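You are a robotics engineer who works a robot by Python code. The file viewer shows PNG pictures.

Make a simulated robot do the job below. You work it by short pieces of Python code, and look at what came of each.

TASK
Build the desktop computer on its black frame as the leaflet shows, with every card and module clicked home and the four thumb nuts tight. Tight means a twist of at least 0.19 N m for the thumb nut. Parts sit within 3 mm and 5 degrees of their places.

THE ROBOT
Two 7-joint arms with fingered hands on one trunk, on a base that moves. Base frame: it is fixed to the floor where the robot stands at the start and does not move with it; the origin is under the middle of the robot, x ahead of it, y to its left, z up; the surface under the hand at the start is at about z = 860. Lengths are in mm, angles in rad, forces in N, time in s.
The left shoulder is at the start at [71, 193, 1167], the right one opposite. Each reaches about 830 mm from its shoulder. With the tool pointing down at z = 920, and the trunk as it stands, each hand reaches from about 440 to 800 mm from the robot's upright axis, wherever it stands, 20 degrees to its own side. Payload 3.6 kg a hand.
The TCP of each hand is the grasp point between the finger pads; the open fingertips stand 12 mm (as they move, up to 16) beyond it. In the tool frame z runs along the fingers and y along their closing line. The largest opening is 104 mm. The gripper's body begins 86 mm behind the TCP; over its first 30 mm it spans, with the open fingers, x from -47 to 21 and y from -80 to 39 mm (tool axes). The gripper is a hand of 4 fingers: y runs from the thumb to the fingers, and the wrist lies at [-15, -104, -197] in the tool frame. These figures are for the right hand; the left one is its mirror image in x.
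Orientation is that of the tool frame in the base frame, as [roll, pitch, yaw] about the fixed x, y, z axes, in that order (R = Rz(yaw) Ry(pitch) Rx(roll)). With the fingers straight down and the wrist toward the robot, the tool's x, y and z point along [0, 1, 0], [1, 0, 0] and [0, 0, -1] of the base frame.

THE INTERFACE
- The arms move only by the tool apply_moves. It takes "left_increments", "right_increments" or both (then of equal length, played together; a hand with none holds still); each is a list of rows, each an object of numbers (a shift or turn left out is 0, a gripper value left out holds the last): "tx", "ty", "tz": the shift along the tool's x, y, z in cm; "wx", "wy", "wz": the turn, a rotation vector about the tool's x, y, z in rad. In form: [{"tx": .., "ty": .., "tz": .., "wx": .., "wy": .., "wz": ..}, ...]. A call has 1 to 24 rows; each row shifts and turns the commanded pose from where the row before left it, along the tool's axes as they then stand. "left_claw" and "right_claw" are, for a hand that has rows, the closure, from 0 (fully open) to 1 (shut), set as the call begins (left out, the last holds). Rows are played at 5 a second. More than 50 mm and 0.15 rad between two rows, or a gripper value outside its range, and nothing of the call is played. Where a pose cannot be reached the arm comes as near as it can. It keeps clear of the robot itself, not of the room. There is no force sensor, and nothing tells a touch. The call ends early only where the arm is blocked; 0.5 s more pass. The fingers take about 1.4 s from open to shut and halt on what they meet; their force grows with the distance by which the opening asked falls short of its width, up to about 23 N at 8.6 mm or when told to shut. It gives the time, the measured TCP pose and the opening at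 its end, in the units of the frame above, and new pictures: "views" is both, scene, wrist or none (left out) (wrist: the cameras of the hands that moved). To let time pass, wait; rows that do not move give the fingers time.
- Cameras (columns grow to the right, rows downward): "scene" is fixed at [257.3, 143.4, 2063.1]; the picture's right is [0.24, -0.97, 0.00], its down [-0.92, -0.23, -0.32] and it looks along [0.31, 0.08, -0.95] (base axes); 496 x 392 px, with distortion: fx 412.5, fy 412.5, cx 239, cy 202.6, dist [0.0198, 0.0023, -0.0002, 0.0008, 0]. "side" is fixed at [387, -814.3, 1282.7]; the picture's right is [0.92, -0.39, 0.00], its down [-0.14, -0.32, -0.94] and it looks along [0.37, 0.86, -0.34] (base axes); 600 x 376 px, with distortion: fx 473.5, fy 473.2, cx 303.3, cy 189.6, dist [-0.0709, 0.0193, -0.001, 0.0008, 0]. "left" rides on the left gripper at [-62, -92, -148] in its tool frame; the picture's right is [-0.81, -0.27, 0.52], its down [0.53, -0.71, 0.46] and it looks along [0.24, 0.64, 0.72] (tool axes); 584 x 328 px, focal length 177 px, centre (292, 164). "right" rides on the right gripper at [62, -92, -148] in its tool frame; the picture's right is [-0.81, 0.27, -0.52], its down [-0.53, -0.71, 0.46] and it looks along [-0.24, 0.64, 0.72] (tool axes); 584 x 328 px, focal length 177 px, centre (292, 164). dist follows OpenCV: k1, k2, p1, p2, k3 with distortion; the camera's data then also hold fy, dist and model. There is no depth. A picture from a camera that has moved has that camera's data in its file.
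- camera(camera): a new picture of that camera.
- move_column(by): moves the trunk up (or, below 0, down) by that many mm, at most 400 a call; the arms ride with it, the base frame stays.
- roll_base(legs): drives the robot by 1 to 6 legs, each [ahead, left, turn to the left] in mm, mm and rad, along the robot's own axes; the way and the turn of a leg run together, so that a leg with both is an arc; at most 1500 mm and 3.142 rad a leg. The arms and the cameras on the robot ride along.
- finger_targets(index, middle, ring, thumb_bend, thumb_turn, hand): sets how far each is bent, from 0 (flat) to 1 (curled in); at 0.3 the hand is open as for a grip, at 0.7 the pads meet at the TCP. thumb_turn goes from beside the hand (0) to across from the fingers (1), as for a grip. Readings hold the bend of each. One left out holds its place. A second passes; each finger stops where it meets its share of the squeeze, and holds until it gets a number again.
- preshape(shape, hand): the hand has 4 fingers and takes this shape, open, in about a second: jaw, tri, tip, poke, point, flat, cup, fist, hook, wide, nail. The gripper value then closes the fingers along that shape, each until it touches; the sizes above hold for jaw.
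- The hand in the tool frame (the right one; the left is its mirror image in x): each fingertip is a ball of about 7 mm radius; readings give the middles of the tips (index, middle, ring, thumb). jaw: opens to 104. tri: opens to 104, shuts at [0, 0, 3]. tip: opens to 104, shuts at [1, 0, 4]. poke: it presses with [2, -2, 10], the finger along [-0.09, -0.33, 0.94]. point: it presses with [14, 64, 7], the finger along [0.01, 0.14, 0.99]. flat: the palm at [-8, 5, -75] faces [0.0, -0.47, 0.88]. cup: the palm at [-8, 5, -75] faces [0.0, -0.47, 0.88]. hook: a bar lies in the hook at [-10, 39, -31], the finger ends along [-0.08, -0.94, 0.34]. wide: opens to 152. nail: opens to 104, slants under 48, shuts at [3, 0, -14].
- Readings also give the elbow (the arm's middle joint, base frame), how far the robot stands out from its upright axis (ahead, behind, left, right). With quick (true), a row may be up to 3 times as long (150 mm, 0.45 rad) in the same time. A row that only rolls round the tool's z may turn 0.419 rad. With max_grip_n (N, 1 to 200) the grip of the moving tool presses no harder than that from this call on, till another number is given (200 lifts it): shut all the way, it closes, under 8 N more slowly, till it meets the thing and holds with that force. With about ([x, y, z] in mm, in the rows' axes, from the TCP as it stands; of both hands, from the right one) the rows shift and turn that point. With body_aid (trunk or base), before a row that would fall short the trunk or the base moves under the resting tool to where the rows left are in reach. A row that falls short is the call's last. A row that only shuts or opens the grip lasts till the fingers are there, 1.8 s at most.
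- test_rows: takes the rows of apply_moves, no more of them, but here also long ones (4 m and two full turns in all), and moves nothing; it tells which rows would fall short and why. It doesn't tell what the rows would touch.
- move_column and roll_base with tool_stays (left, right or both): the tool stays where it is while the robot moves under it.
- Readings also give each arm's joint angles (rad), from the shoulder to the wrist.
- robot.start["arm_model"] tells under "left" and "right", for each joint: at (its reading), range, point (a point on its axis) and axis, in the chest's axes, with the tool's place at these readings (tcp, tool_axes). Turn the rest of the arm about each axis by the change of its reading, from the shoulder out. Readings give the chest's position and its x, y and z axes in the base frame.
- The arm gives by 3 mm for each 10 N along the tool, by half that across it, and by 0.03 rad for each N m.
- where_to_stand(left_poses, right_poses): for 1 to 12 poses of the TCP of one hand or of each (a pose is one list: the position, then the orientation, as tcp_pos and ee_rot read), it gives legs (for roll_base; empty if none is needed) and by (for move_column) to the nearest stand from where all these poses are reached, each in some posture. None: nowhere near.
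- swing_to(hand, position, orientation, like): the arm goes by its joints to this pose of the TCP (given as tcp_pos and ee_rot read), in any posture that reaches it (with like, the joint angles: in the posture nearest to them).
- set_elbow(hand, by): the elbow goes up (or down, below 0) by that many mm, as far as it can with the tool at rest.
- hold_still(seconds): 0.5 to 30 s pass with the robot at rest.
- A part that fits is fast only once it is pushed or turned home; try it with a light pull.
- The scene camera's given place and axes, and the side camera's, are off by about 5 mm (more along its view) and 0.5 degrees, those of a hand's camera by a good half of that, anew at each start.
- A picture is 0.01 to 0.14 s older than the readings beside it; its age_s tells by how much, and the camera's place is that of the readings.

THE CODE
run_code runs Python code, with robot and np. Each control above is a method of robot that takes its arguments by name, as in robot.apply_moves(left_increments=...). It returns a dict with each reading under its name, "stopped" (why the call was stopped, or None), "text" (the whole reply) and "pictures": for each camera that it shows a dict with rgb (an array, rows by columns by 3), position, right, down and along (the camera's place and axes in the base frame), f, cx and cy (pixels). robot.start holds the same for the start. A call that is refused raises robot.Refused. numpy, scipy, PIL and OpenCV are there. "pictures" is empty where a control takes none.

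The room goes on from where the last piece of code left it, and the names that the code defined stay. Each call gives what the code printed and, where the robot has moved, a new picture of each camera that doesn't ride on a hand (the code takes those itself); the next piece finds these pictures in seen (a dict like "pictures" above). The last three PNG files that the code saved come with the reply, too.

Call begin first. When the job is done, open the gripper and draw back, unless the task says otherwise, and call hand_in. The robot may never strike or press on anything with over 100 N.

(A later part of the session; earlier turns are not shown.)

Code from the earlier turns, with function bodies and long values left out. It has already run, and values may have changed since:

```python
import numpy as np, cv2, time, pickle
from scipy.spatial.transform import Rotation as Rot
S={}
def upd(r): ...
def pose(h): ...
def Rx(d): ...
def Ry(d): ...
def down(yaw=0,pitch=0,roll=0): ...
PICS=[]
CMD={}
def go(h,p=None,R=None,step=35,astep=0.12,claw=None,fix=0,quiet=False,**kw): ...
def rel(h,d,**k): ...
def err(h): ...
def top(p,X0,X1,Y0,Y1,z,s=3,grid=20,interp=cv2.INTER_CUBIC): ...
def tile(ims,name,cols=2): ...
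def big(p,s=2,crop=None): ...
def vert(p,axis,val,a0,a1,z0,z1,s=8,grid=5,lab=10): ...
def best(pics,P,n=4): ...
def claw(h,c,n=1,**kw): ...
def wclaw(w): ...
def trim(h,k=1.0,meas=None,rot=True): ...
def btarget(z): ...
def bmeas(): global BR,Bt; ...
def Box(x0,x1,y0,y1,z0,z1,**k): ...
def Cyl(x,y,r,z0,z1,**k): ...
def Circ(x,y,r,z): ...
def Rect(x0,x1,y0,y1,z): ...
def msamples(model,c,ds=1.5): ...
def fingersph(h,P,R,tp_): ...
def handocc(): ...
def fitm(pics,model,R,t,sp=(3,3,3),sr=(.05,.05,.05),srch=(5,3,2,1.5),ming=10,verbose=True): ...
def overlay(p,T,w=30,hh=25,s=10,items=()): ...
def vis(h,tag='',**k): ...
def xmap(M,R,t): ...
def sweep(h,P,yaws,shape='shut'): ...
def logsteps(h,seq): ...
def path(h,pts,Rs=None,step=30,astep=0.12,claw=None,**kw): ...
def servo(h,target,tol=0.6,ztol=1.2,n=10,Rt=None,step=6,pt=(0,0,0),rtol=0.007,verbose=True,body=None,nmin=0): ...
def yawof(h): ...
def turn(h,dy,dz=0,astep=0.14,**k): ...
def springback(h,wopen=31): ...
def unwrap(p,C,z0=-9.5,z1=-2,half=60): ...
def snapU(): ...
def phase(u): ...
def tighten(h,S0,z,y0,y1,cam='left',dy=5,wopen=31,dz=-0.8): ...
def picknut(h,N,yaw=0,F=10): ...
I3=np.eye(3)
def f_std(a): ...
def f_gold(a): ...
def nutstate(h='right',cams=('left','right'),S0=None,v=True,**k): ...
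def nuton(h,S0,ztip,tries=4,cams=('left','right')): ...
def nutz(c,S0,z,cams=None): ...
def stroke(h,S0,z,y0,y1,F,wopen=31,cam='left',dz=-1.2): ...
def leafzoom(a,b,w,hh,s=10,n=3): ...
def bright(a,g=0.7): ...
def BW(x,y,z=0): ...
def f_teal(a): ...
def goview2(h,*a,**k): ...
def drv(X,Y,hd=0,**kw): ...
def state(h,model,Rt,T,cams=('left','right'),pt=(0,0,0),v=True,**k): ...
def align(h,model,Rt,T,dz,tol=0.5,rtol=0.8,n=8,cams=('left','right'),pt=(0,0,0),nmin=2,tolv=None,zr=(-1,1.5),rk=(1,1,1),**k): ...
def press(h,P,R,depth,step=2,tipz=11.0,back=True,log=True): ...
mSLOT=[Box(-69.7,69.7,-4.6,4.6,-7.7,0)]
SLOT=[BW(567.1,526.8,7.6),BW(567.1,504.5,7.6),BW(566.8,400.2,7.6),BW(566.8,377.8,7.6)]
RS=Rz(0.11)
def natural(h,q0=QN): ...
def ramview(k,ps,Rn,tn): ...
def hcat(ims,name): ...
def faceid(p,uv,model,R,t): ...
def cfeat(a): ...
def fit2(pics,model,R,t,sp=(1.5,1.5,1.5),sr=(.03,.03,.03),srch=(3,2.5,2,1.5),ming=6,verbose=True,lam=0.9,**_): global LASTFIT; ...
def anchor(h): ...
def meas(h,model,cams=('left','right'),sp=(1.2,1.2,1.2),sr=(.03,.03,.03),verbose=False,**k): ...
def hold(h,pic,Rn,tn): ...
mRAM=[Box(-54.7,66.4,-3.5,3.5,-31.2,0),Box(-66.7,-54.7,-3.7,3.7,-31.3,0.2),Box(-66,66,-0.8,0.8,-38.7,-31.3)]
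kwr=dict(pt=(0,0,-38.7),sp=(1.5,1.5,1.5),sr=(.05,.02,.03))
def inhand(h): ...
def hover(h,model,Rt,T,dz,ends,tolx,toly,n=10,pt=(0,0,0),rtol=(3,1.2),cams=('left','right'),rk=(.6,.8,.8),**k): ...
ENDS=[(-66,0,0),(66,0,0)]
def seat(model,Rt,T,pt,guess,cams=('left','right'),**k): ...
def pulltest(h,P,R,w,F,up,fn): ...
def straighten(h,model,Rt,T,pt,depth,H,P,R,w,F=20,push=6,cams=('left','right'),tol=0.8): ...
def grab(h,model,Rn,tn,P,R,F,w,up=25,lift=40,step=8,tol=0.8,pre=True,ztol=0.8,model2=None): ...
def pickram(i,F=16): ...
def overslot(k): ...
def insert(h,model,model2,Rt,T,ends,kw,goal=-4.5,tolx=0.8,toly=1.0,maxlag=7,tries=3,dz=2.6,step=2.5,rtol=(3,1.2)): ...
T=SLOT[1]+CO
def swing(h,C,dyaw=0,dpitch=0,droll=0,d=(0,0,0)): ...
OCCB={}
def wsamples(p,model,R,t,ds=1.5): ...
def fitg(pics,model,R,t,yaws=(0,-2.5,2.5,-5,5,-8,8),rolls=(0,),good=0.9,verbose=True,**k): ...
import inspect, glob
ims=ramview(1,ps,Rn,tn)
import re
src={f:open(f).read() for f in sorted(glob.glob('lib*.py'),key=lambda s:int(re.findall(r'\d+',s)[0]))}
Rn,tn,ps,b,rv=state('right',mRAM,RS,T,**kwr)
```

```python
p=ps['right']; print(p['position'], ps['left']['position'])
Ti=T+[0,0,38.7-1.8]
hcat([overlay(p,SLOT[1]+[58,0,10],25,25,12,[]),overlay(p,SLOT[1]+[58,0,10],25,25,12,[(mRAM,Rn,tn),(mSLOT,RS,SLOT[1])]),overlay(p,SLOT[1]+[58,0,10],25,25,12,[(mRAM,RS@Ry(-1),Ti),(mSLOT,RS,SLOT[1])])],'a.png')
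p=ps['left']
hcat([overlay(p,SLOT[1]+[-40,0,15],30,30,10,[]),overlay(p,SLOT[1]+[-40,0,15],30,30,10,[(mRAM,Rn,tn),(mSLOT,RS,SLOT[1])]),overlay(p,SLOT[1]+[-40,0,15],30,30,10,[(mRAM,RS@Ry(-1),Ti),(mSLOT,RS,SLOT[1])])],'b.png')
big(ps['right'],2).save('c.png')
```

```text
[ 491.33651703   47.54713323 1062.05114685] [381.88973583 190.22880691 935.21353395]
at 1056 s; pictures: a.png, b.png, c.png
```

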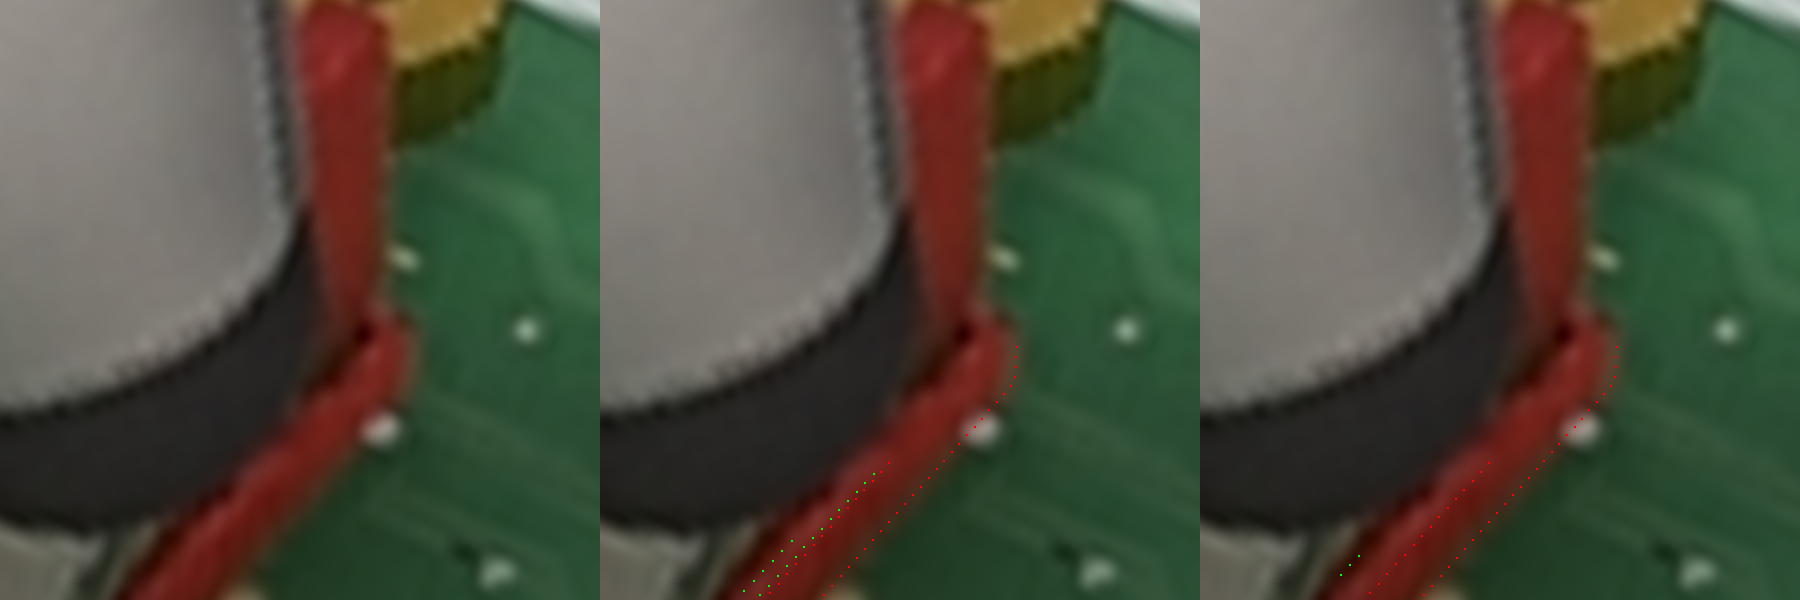

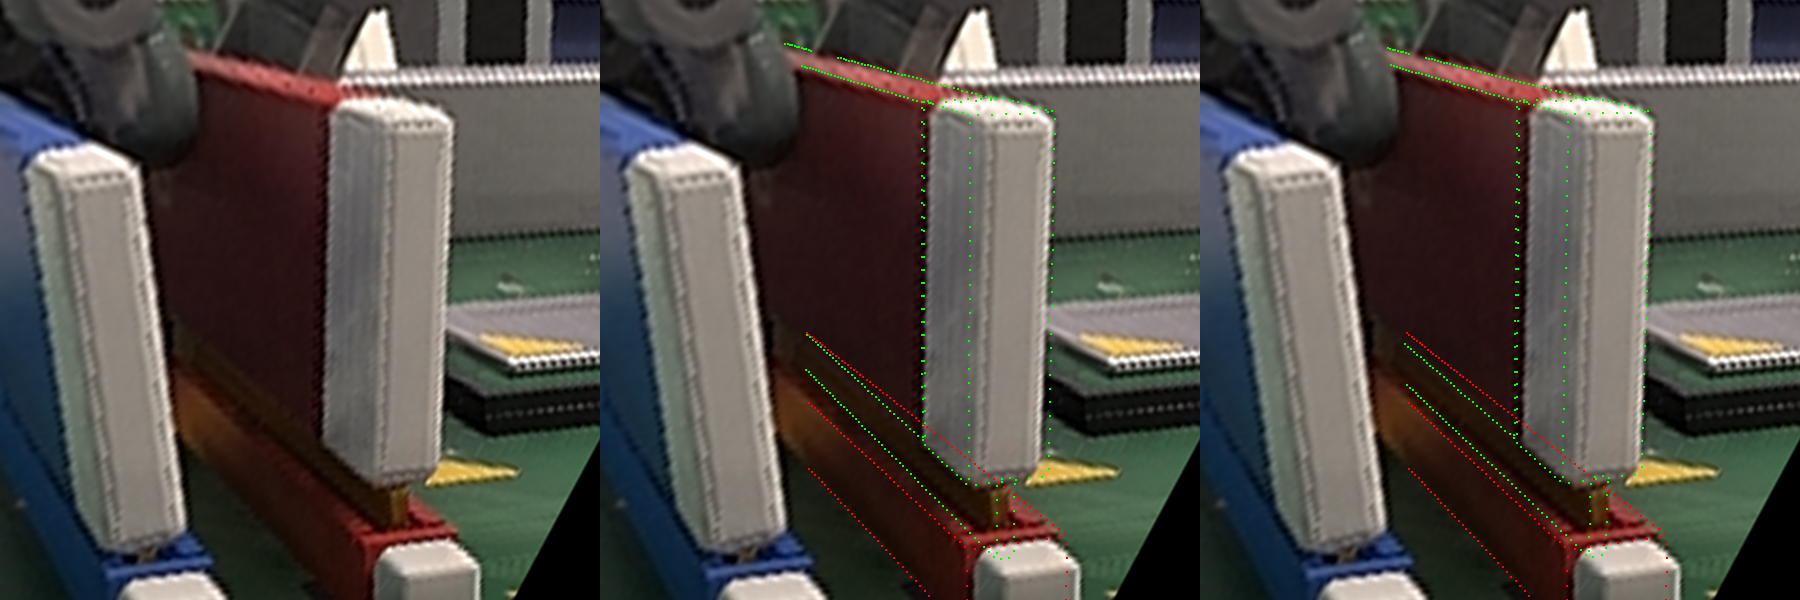

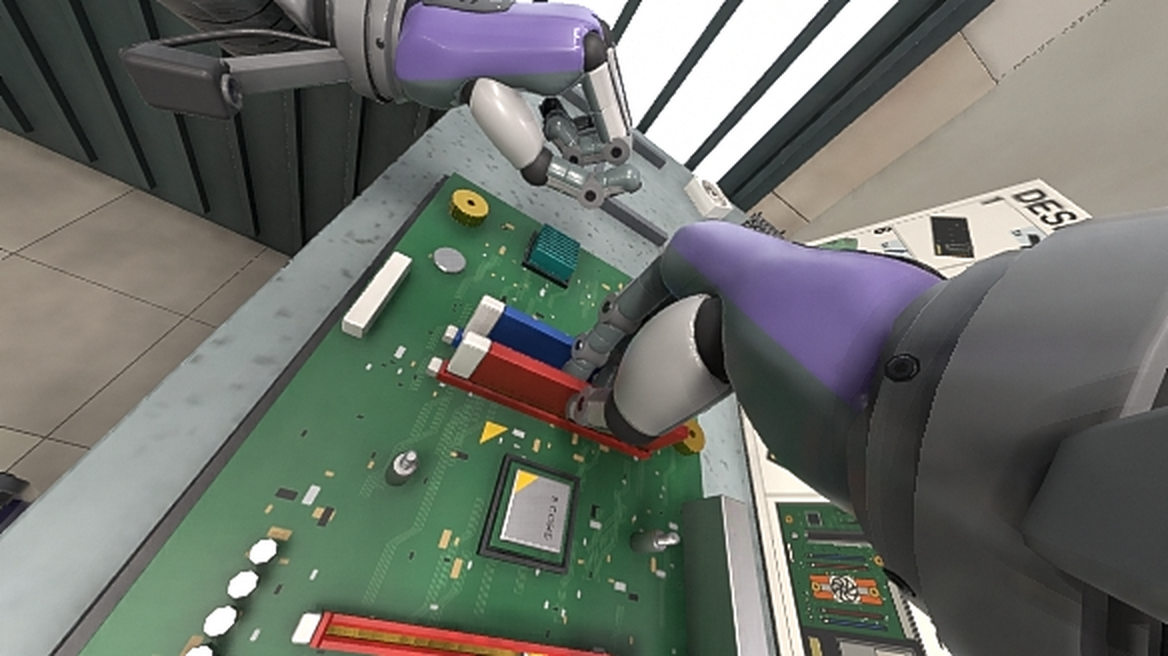

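```python
r=upd(robot.finger_targets(thumb_bend=0.64,hand='right'))
print(S['right_bend'],S['right_fingertips'],err('right'))
Rn,tn,ps,b=seat(mRAM,RS@Ry(-1),T,(0,0,-38.7),-1.8)
hcat(ramview(1,ps,Rn,tn),'a.png')
```

```text
[0.71, 0.71, 1.0, 0.64, 1.0] [[8.6, 4.4, 3.6], [-9.9, 6.2, 2.5], [-24.5, -4.7, -65.5], [-2.3, -16.2, 3.0]] [-0.   2.2  0.6  6.9 -3.5 -3.8]
seat [ 0.05 -1.4  -1.72] [ 1.75 -0.19 -0.44] 0.67
at 1057 s; pictures: scene, side, a.png
```

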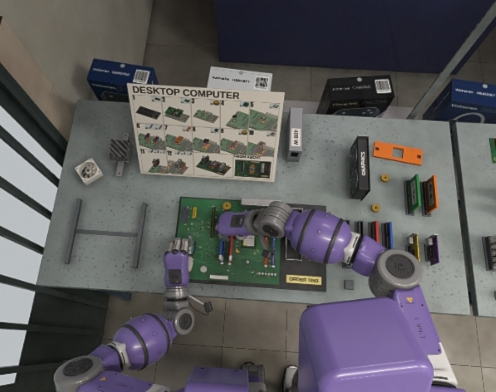

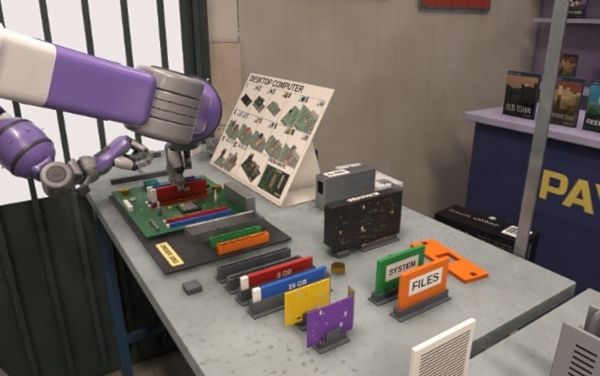

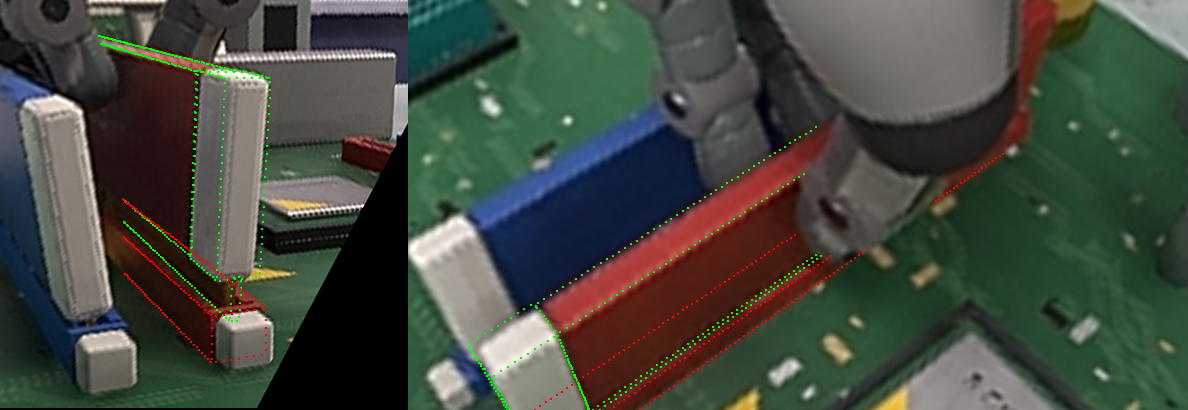

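```python
r=upd(robot.finger_targets(thumb_bend=0.62,hand='right'))
print(S['right_bend'],S['right_fingertips'],err('right'))
Rn,tn,ps,b=seat(mRAM,RS@Ry(-1)@Rx(3),T,(0,0,-38.7),-1.8)
hcat(ramview(1,ps,Rn,tn),'a.png')
```

```text
[0.71, 0.71, 1.0, 0.62, 1.0] [[8.6, 4.4, 3.6], [-9.9, 6.2, 2.5], [-24.5, -4.7, -65.5], [-1.9, -19.4, 2.2]] [-0.   2.3  0.5 10.  -2.9 -4.8]
seat [ 0.05 -1.09 -1.76] [-0.6  -0.17 -0.56] 0.67
at 1058 s; pictures: scene, side, a.png
```

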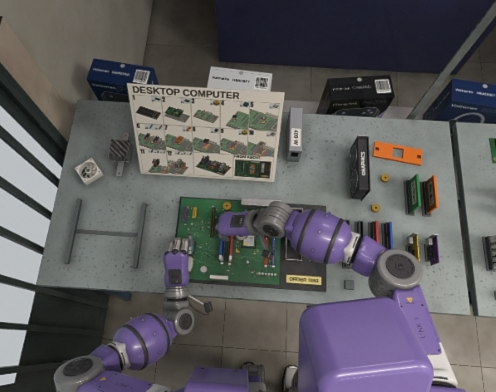

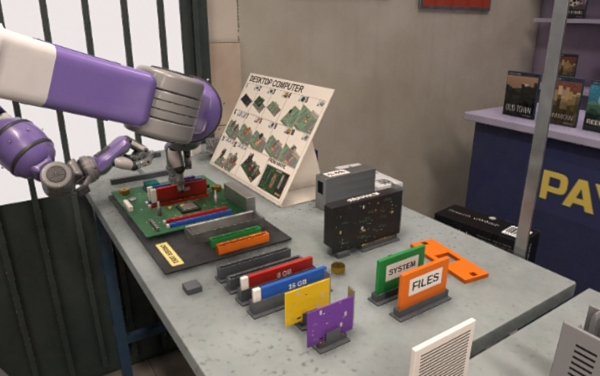

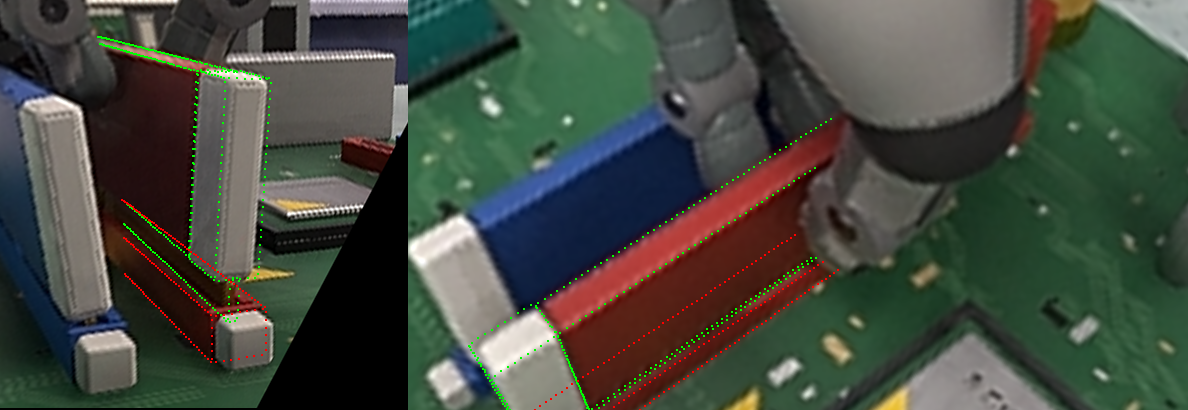

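```python
rel('right',[0,0.5,5],step=2.5,quiet=True); rel('right',[0,0.5,25],step=8,quiet=True)
Rn,tn,ps,b=seat(mRAM,RS@Rx(2),T,(0,0,-38.7),-1.8)
OCCB.pop('ramA',None)
T0=SLOT[0]+[0.35,-0.15,0]
Rb,tb,ps2,b2=seat(mRAM,RS@Rx(-6),T0,(0,0,-38.7),-6)
hcat([overlay(ps['left'],SLOT[1]+[-55,10,14],34,34,8,[(mRAM,Rn,tn),(mRAM,Rb,tb)]),overlay(ps['right'],SLOT[1]+[0,10,18],82,55,5,[(mRAM,Rn,tn),(mRAM,Rb,tb)])],'a.png')
print(tn,tb)
```

```text
seat [ 0.03 -0.37 -1.31] [ 1.16 -1.12  0.21] 0.65
seat [-0.08 -0.38 -6.13] [-0.76  0.17 -0.06] 0.75
[565.95172636 136.68819895 924.62816325] [566.5686769  165.67016218 919.59974937]
at 1061 s; pictures: scene, side, a.png
```

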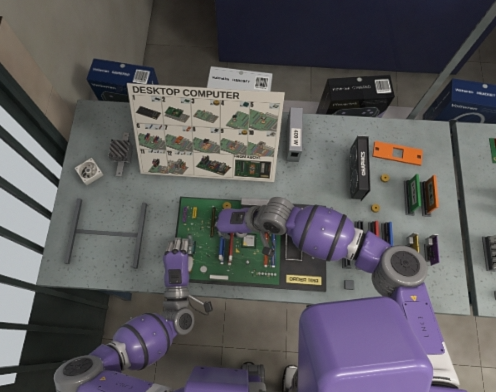

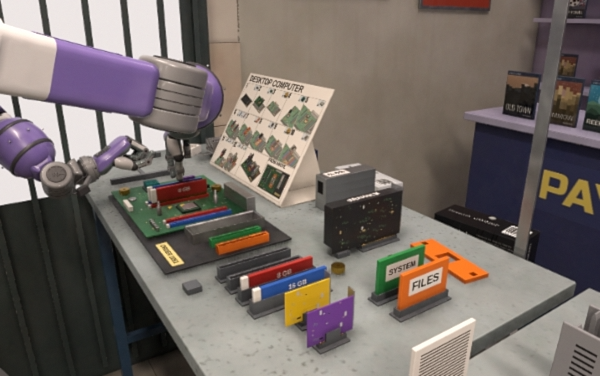

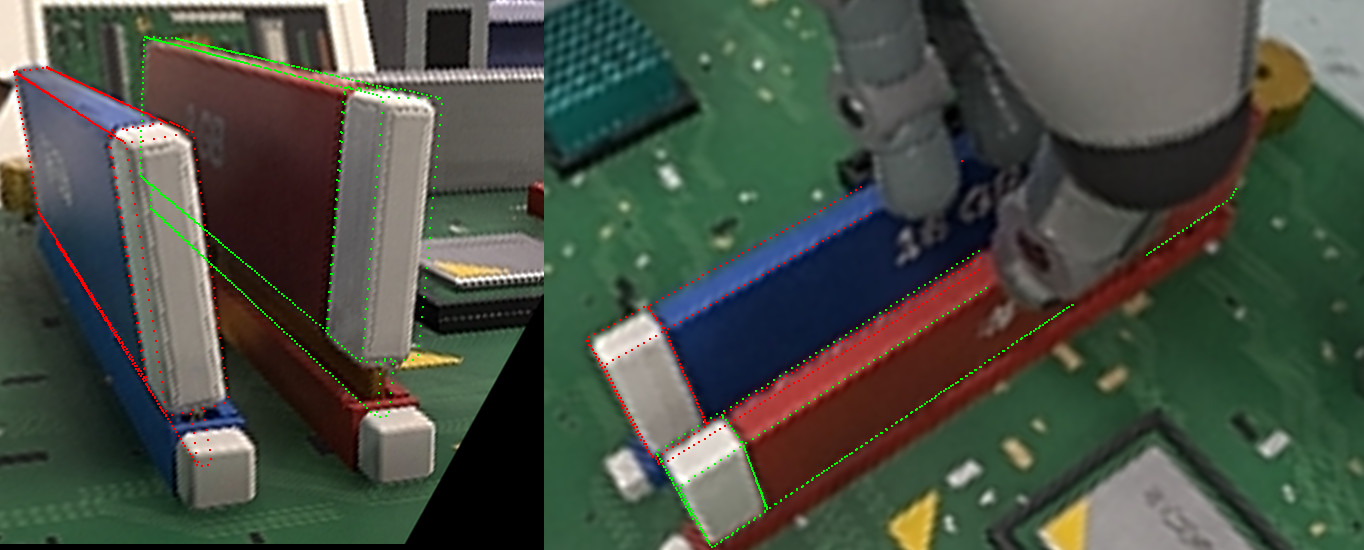

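```python
go('right',[600,138,965],down(90),claw=wclaw(20),quiet=True); claw('right',1,max_grip_n=8); trim('right',.7)
print(S['right_fingertips'])
tp_=np.array(S['right_fingertips']); ty=((tp_[0,1]+tp_[1,1])/2+tp_[3,1])/2; print(ty)
def seat1(k,Rg=I3,g=-3,model=None):
    Rn,tn,ps,b=seat(model or mRAM,RS@Rg,SLOT[k]+[0.35,-0.15,0],(0,0,-38.7),g)
    rv=Rot.from_matrix(Rn@RS.T).as_rotvec(degrees=True); print('   rot',rv.round(1),'front',round(b[2]+66*np.radians(rv[1]),1),'rear',round(b[2]-66*np.radians(rv[1]),1),'top',tn.round(1)); return Rn,tn,ps,b
P=np.array([610,136.9-ty,924.5])
press('right',P,down(90),[0,2,4],back=False)
Rn,tn,ps,b=seat1(1,Rx(2),-1.5)
hcat(ramview(1,ps,Rn,tn),'a.png')
```

```text
[[8.2, 4.2, 2.6], [-9.3, 3.0, 4.0], [-25.4, -7.1, -56.7], [-0.3, -4.7, 2.6]]
-0.55
(0, 0.9, 0.9, [4.0, 2.8, 2.3])
(2, -0.2, 1.8, [4.0, 2.4, 3.1])
(4, -1.4, 2.6, [4.0, 2.4, 3.1])
seat [ 0.9  -1.06 -1.68] [ 3.96  0.16 -0.16] 0.64
   rot [ 6.   0.2 -0.2] front -1.5 rear -1.9 top [567.7 134.1 924.1]
at 1066 s; pictures: scene, side, a.png
```

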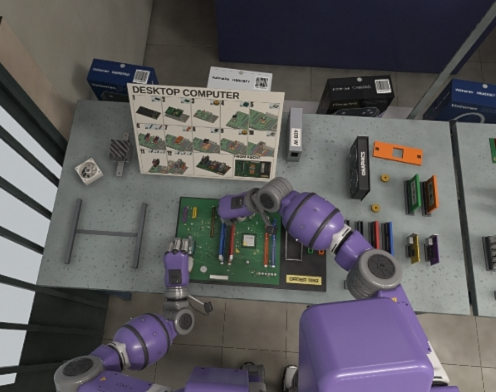

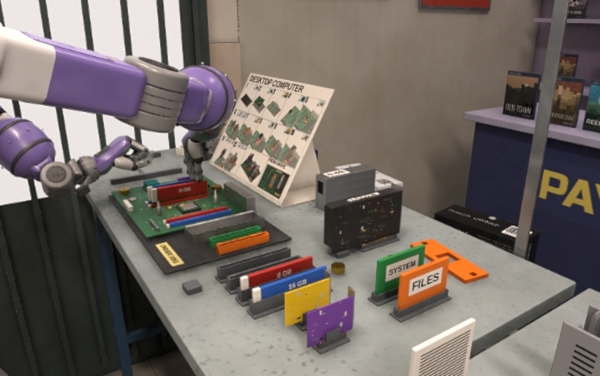

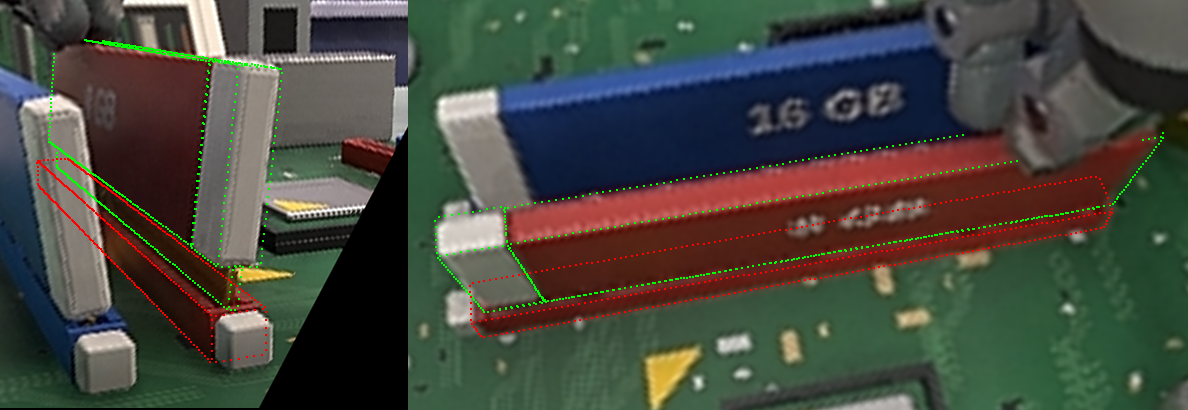

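```python
rel('right',[0,3.5,0],step=2,quiet=True)
Rn,tn,ps,b=seat1(1,Rx(2),-1.5)
p=ps['right']
hcat(ramview(1,ps,Rn,tn),'a.png')
L=best(PICS[:400],SLOT[2]+[10,-10,0],3)
print([(q['id'],q['position'].round(0)) for q in L])
ims=[top(q,490,645,0,48,887.3,7,10).rotate(-90,expand=True) for q in [p]+L]
tile(ims,'b.png',1)
```

```text
seat [ 0.93 -0.73 -1.74] [-1.02  0.92 -0.55] 0.64
   rot [ 1.   0.9 -0.6] front -0.7 rear -2.8 top [568.2 137.8 924.3]
[(73, array([ 505.,  217., 1095.])), (75, array([ 505.,  217., 1095.])), (76, array([ 505.,  217., 1095.]))]
at 1067 s; pictures: scene, side, a.png, b.png
```

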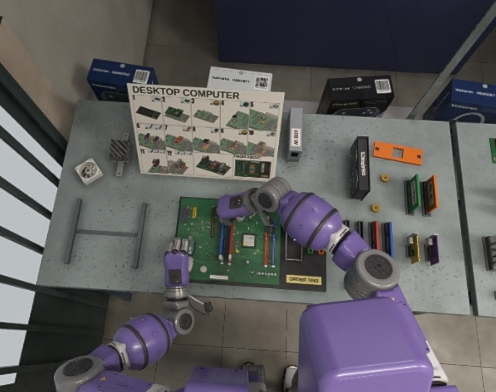

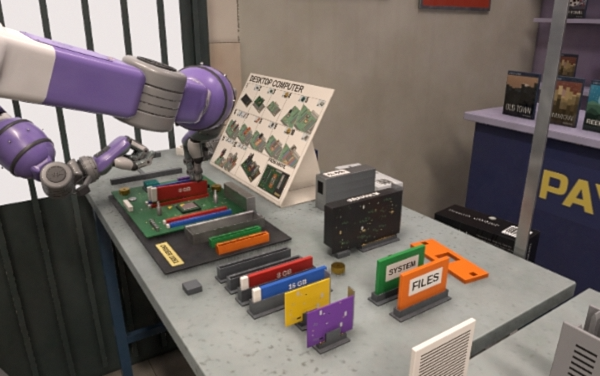

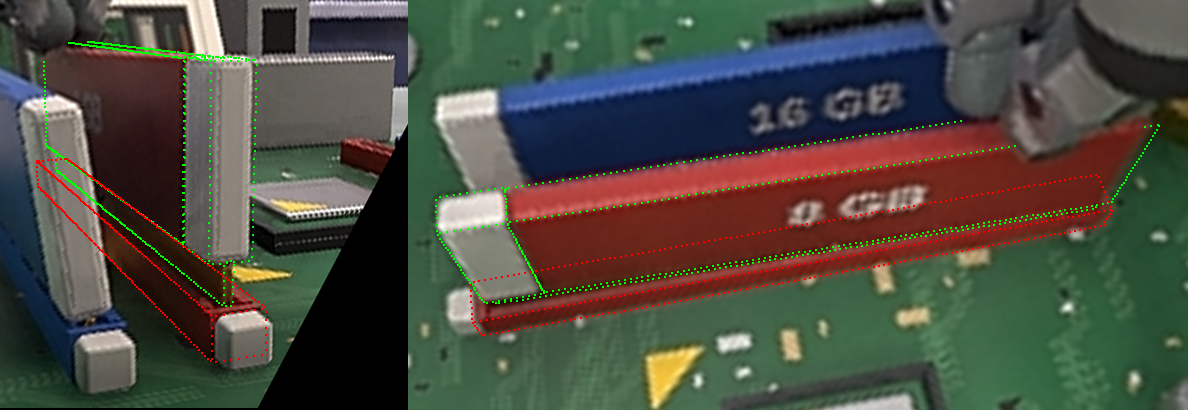

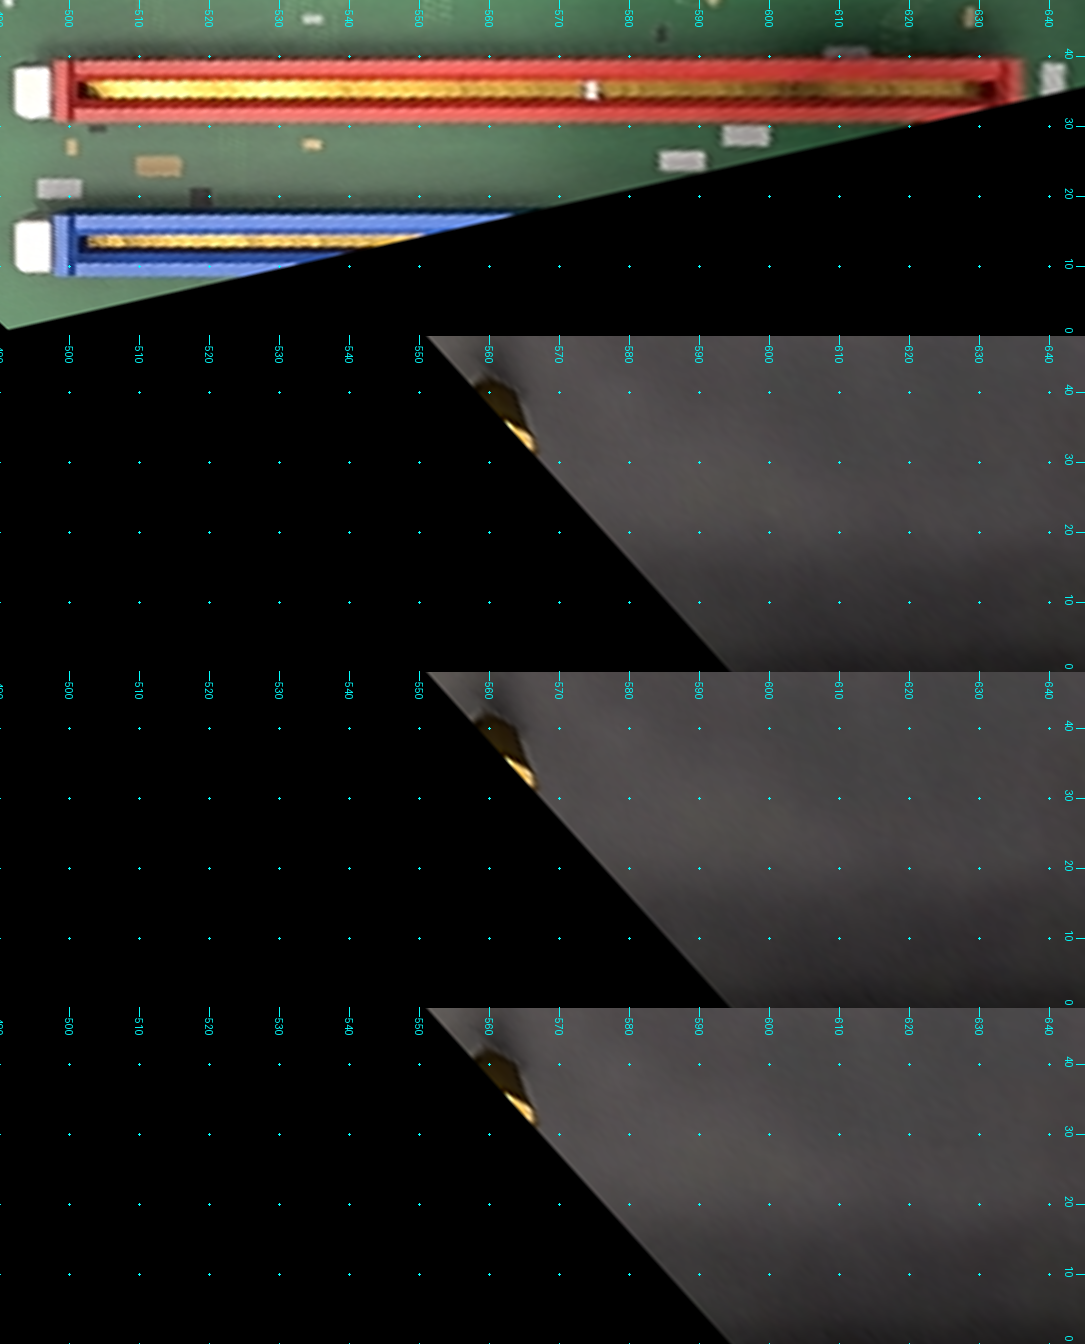

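```python
def keyview(p,k=1): return vert(p,'y',SLOT[k][1]-0.8,560,590,880,898,24,5,5)
ims=[keyview(ps['right'])]
for i in range(2):
    rel('right',[-1.2,0.3,0],step=2,quiet=True); print(err('right'))
    Rn,tn,ps,b=seat1(1,Ry(.8),b[2]); ims.append(keyview(ps['right']))
hcat(ramview(1,ps,Rn,tn),'a.png'); tile(ims,'b.png',2)
```

```text
[ 0.2  2.2  1.2 -1.6 -2.  -5.4]
seat [ 0.95 -0.63 -1.78] [-0.56  0.27 -0.53] 0.63
   rot [-0.6  1.1 -0.5] front -0.5 rear -3.0 top [568.3 138.9 924.2]
[ 2.8  0.6  1.5  0.6 -4.  -5.4]
seat [ 0.75 -0.54 -1.84] [-0.92  0.44 -0.56] 0.6
   rot [-0.9  1.2 -0.6] front -0.4 rear -3.3 top [568.3 139.3 924.1]
at 1068 s; pictures: scene, side, a.png, b.png
```

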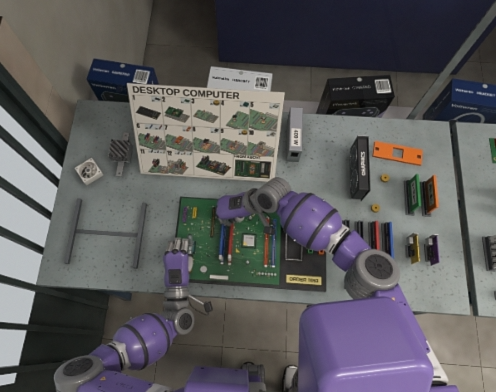

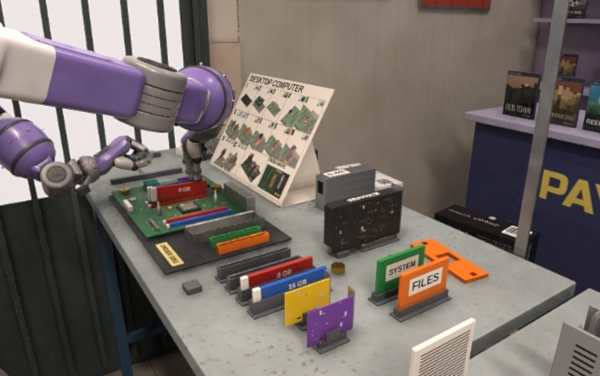

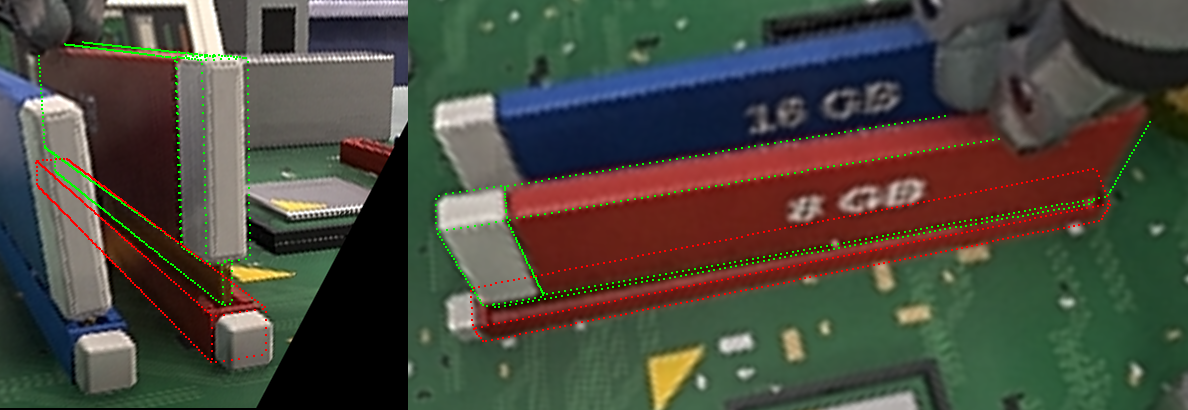

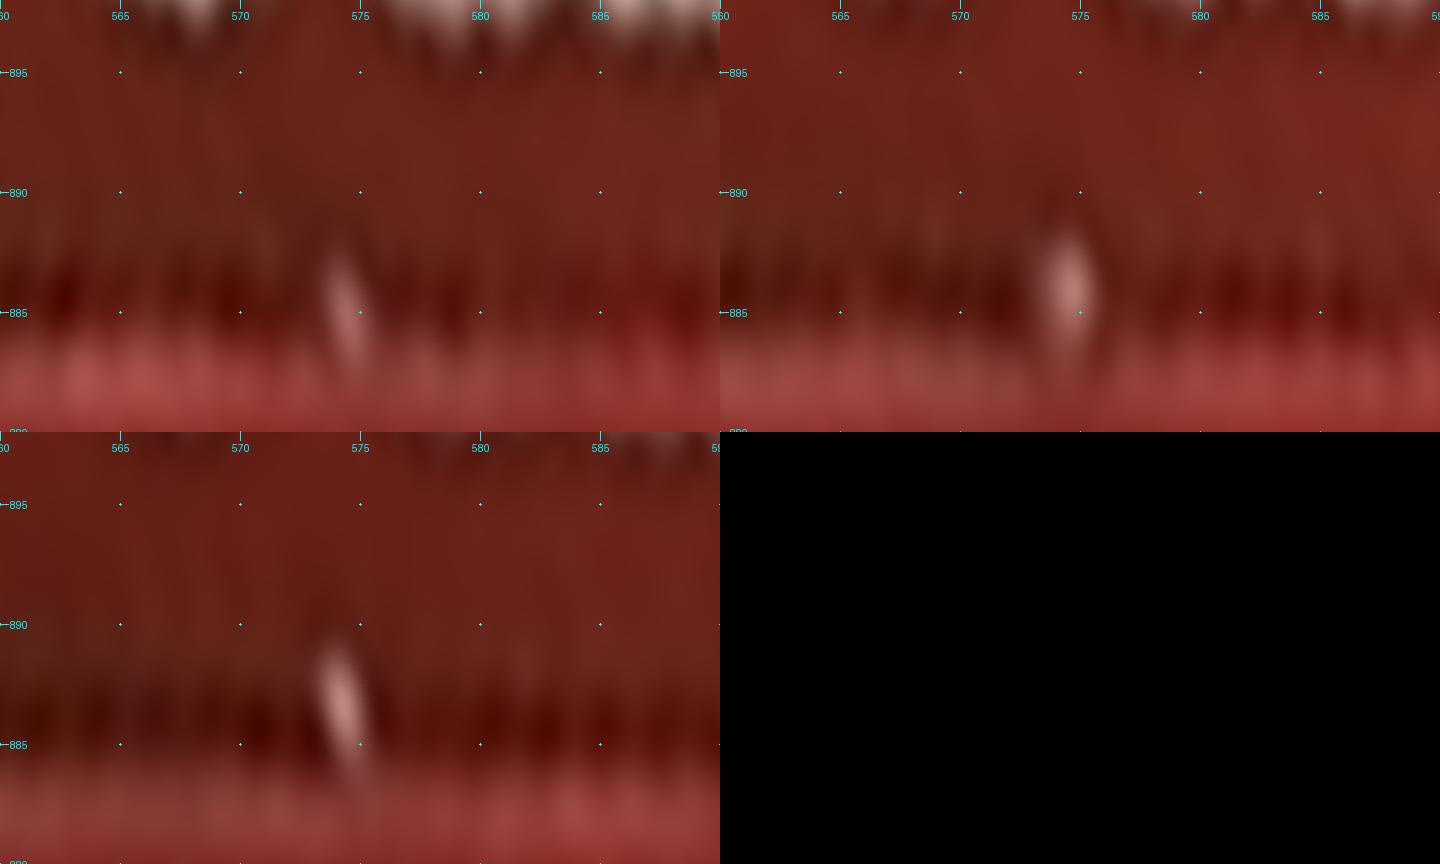

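```python
rel('right',[2,0,0],quiet=True); rel('right',[0,0,15],step=5,quiet=True)
Rn,tn,ps,b=seat1(1,Ry(.8),-1.8); seat1(0,Rx(-6.5),-6)
P=np.array([571,tn[1]+0.9,924.2])
press('right',P,down(90),[0,2,4],back=False)
Rn,tn,ps,b=seat1(1,I3,-1.8); print(err('right'))
hcat(ramview(1,ps,Rn,tn),'a.png')
```

```text
seat [ 0.51 -0.51 -2.34] [-1.24  0.89 -0.38] 0.59
   rot [-1.2  1.7 -0.4] front -0.4 rear -4.3 top [568.3 139.5 923.6]
seat [ 0.35 -0.78 -6.18] [-0.74  0.1  -0.25] 0.8
   rot [-7.2  0.1 -0.2] front -6.1 rear -6.3 top [567.  165.6 919.5]
(0, -0.6, -0.6, [3.1, 3.1, 2.0])
(2, -0.9, 1.1, [3.4, 3.1, 2.0])
(4, 0.5, 4.5, [3.4, 3.1, 1.8])
seat [ 0.21  0.01 -1.97] [-0.9   1.61 -0.27] 0.62
   rot [-0.9  1.6 -0.3] front -0.1 rear -3.8 top [568.  139.8 924. ]
[0.6 1.2 4.5 4.6 1.  0.6]
at 1073 s; pictures: scene, side, a.png
```

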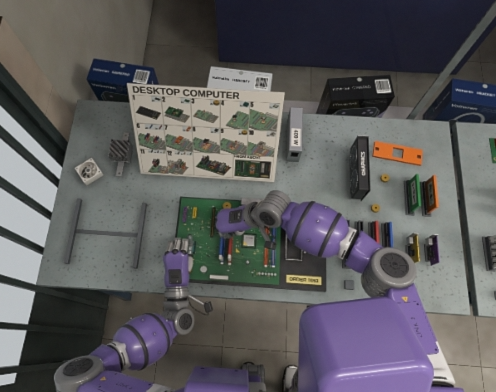

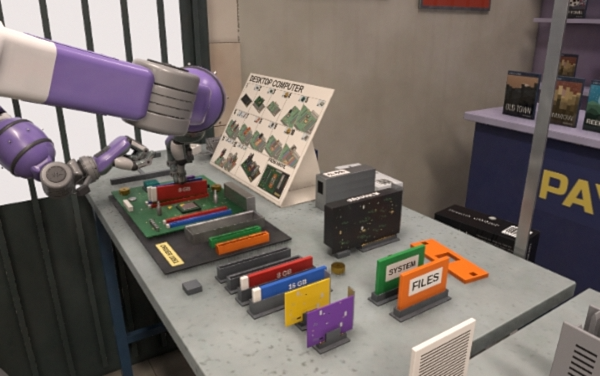

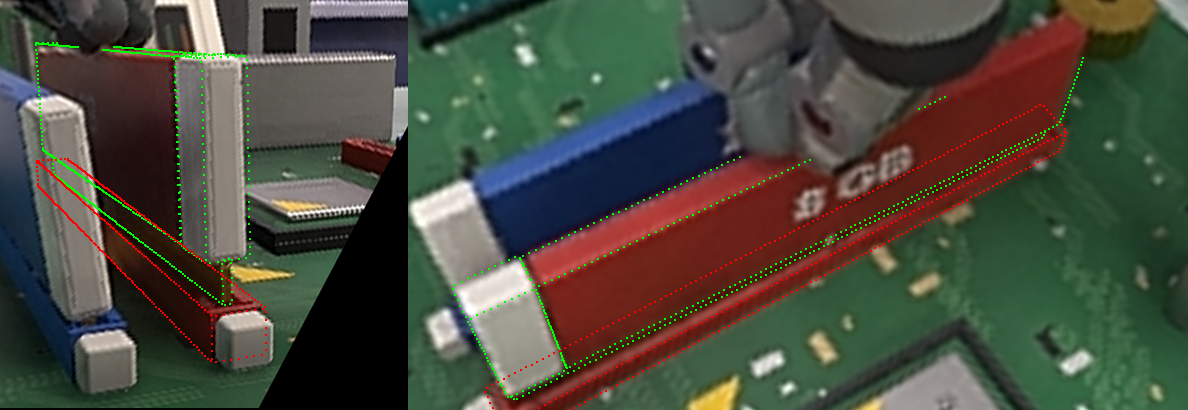

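```python
rel('right',[0,0,14],step=5,quiet=True)
P=np.array([545,139.9,924.6])
press('right',P,down(90),[0,2,4],back=False)
Rn,tn,ps,b=seat1(1,Ry(1),-2); print(err('right')); ims=ramview(1,ps,Rn,tn)
rel('right',[0,0,-3],step=2,quiet=True)
Rn,tn,ps,b=seat1(1,Ry(0),b[2]); print(err('right'))
tile(ims+ramview(1,ps,Rn,tn),'a.png')
```

```text
(0, 1.3, 1.3, [2.9, 3.1, 2.0])
(2, 1.0, 3.0, [2.9, 3.1, 2.0])
(4, -0.0, 4.0, [2.8, 3.1, 2.0])
seat [ 0.06  0.49 -2.04] [-0.43  0.83 -0.11] 0.59
   rot [-0.4  1.8 -0.1] front 0.1 rear -4.1 top [568.  140.  923.9]
[-0.1  1.   4.   6.6  2.   3.6]
seat [ 0.07 -0.16 -1.97] [-1.58  0.1  -0.3 ] 0.6
   rot [-1.6  0.1 -0.3] front -1.9 rear -2.1 top [566.8 140.1 924. ]
[-2.1  2.9  3.4  6.6  2.   4.6]
at 1078 s; pictures: scene, side, a.png
```

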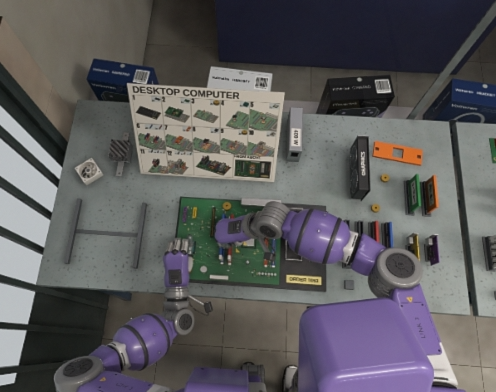

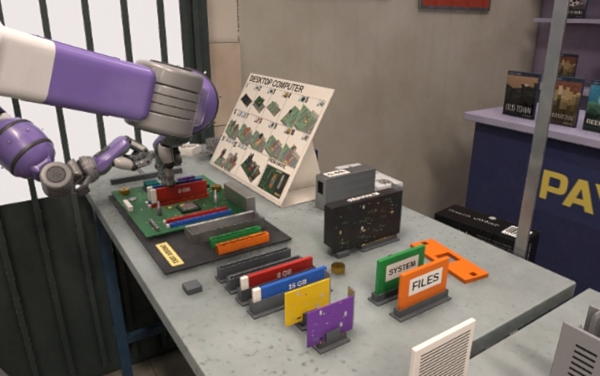

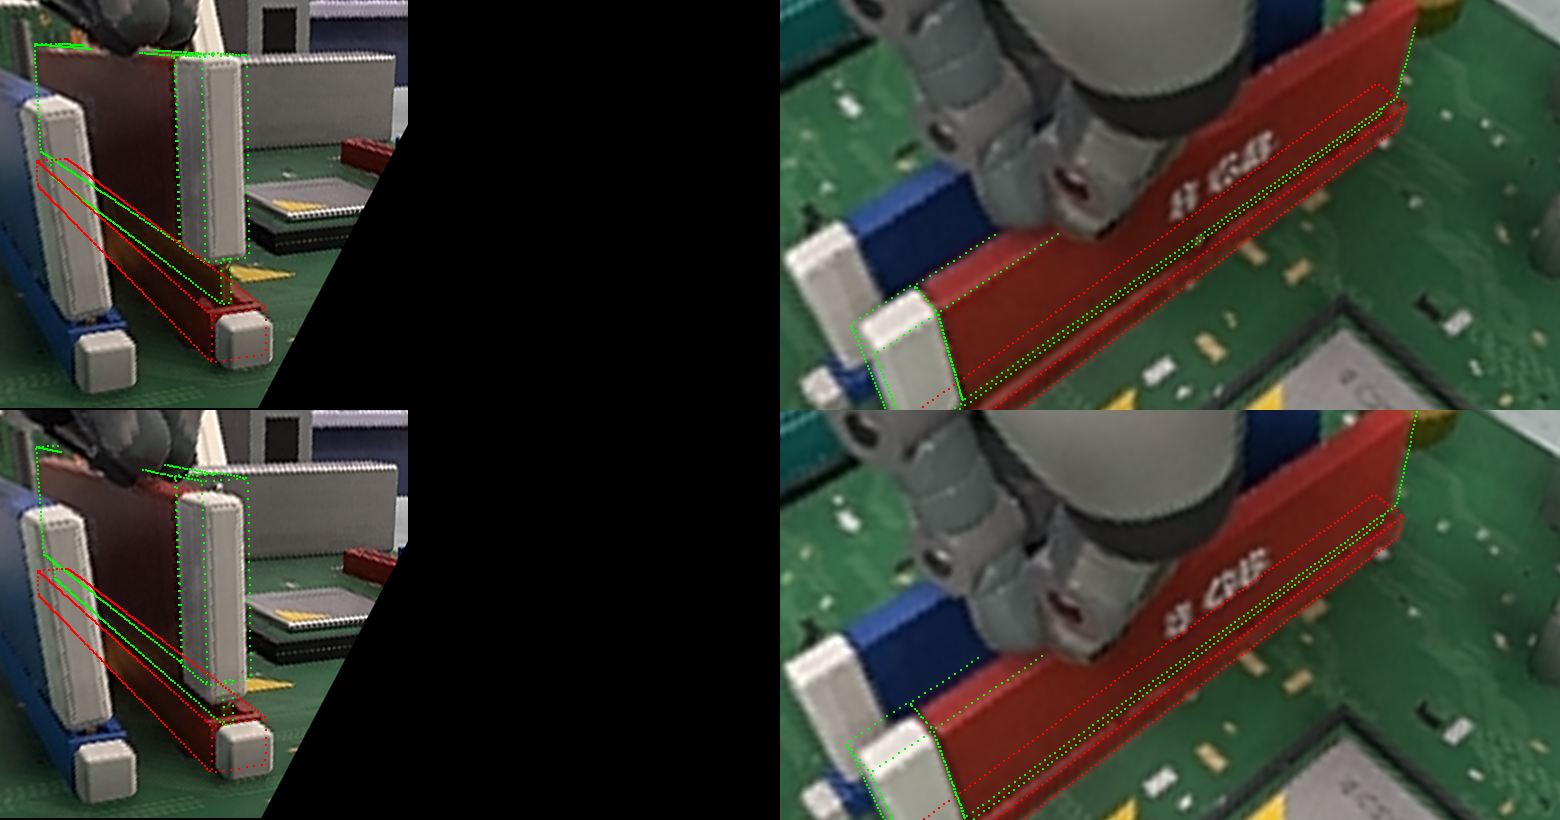

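```python
Rn,tn,ps,b=seat1(1,I3,-4.8)
for i in range(3):
    rel('right',[0,0,-2.5],step=2,quiet=True); print(err('right'),pose('right')[0].round(1))
Rn,tn,ps,b=seat1(1,I3,-5.8); ims=ramview(1,ps,Rn,tn)
rel('right',[0,0,25],step=6,quiet=True)
P=np.array([610,tn[1]+0.6,920.0]); press('right',P,down(90),[2,6,10])
Rn,tn,ps,b=seat1(1,I3,-6)
P=np.array([522,tn[1]+0.6,920.0]); press('right',P,down(90),[2,6,10])
Rn,tn,ps,b=seat1(1,I3,-6)
tile(ims+ramview(1,ps,Rn,tn),'a.png')
```

```text
seat [ 0.12  0.48 -4.74] [-1.07 -0.14  0.11] 0.62
   rot [-1.1 -0.1  0.1] front -4.9 rear -4.6 top [566.7 140.4 921.3]
[-1.1  1.7  4.8  5.6  0.   4.6] [543.9 141.6 930.9]
[-1.2  2.1  7.1  6.6 -4.   4.6] [543.8 142.  930.7]
[-1.1  2.2  9.4  6.6 -4.   5.6] [543.9 142.1 930.5]
seat [-0.06  0.73 -6.02] [-0.29  0.06  0.2 ] 0.68
   rot [-0.3  0.1  0.2] front -6.0 rear -6.1 top [566.6 140.1 920. ]
(2, 1.8, 3.8, [3.5, 3.6, 1.6])
(6, 0.3, 6.3, [3.2, 2.7, 2.9])
(10, -0.4, 9.6, [3.2, 2.7, 2.9])
seat [ 0.21  0.67 -5.83] [-0.47 -0.14  0.16] 0.76
   rot [-0.5 -0.1  0.2] front -6.0 rear -5.7 top [566.8 140.2 920.2]
(2, 1.6, 3.6, [2.9, 2.1, 1.7])
(6, -0.0, 6.0, [2.5, 1.9, 2.8])
(10, -1.0, 9.0, [2.5, 1.9, 2.8])
seat [-0.15  0.   -6.21] [-1.81  0.08 -0.48] 0.68
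   rot [-1.8  0.1 -0.5] front -6.1 rear -6.3 top [566.6 140.4 919.8]
at 1093 s; pictures: scene, side, a.png
```

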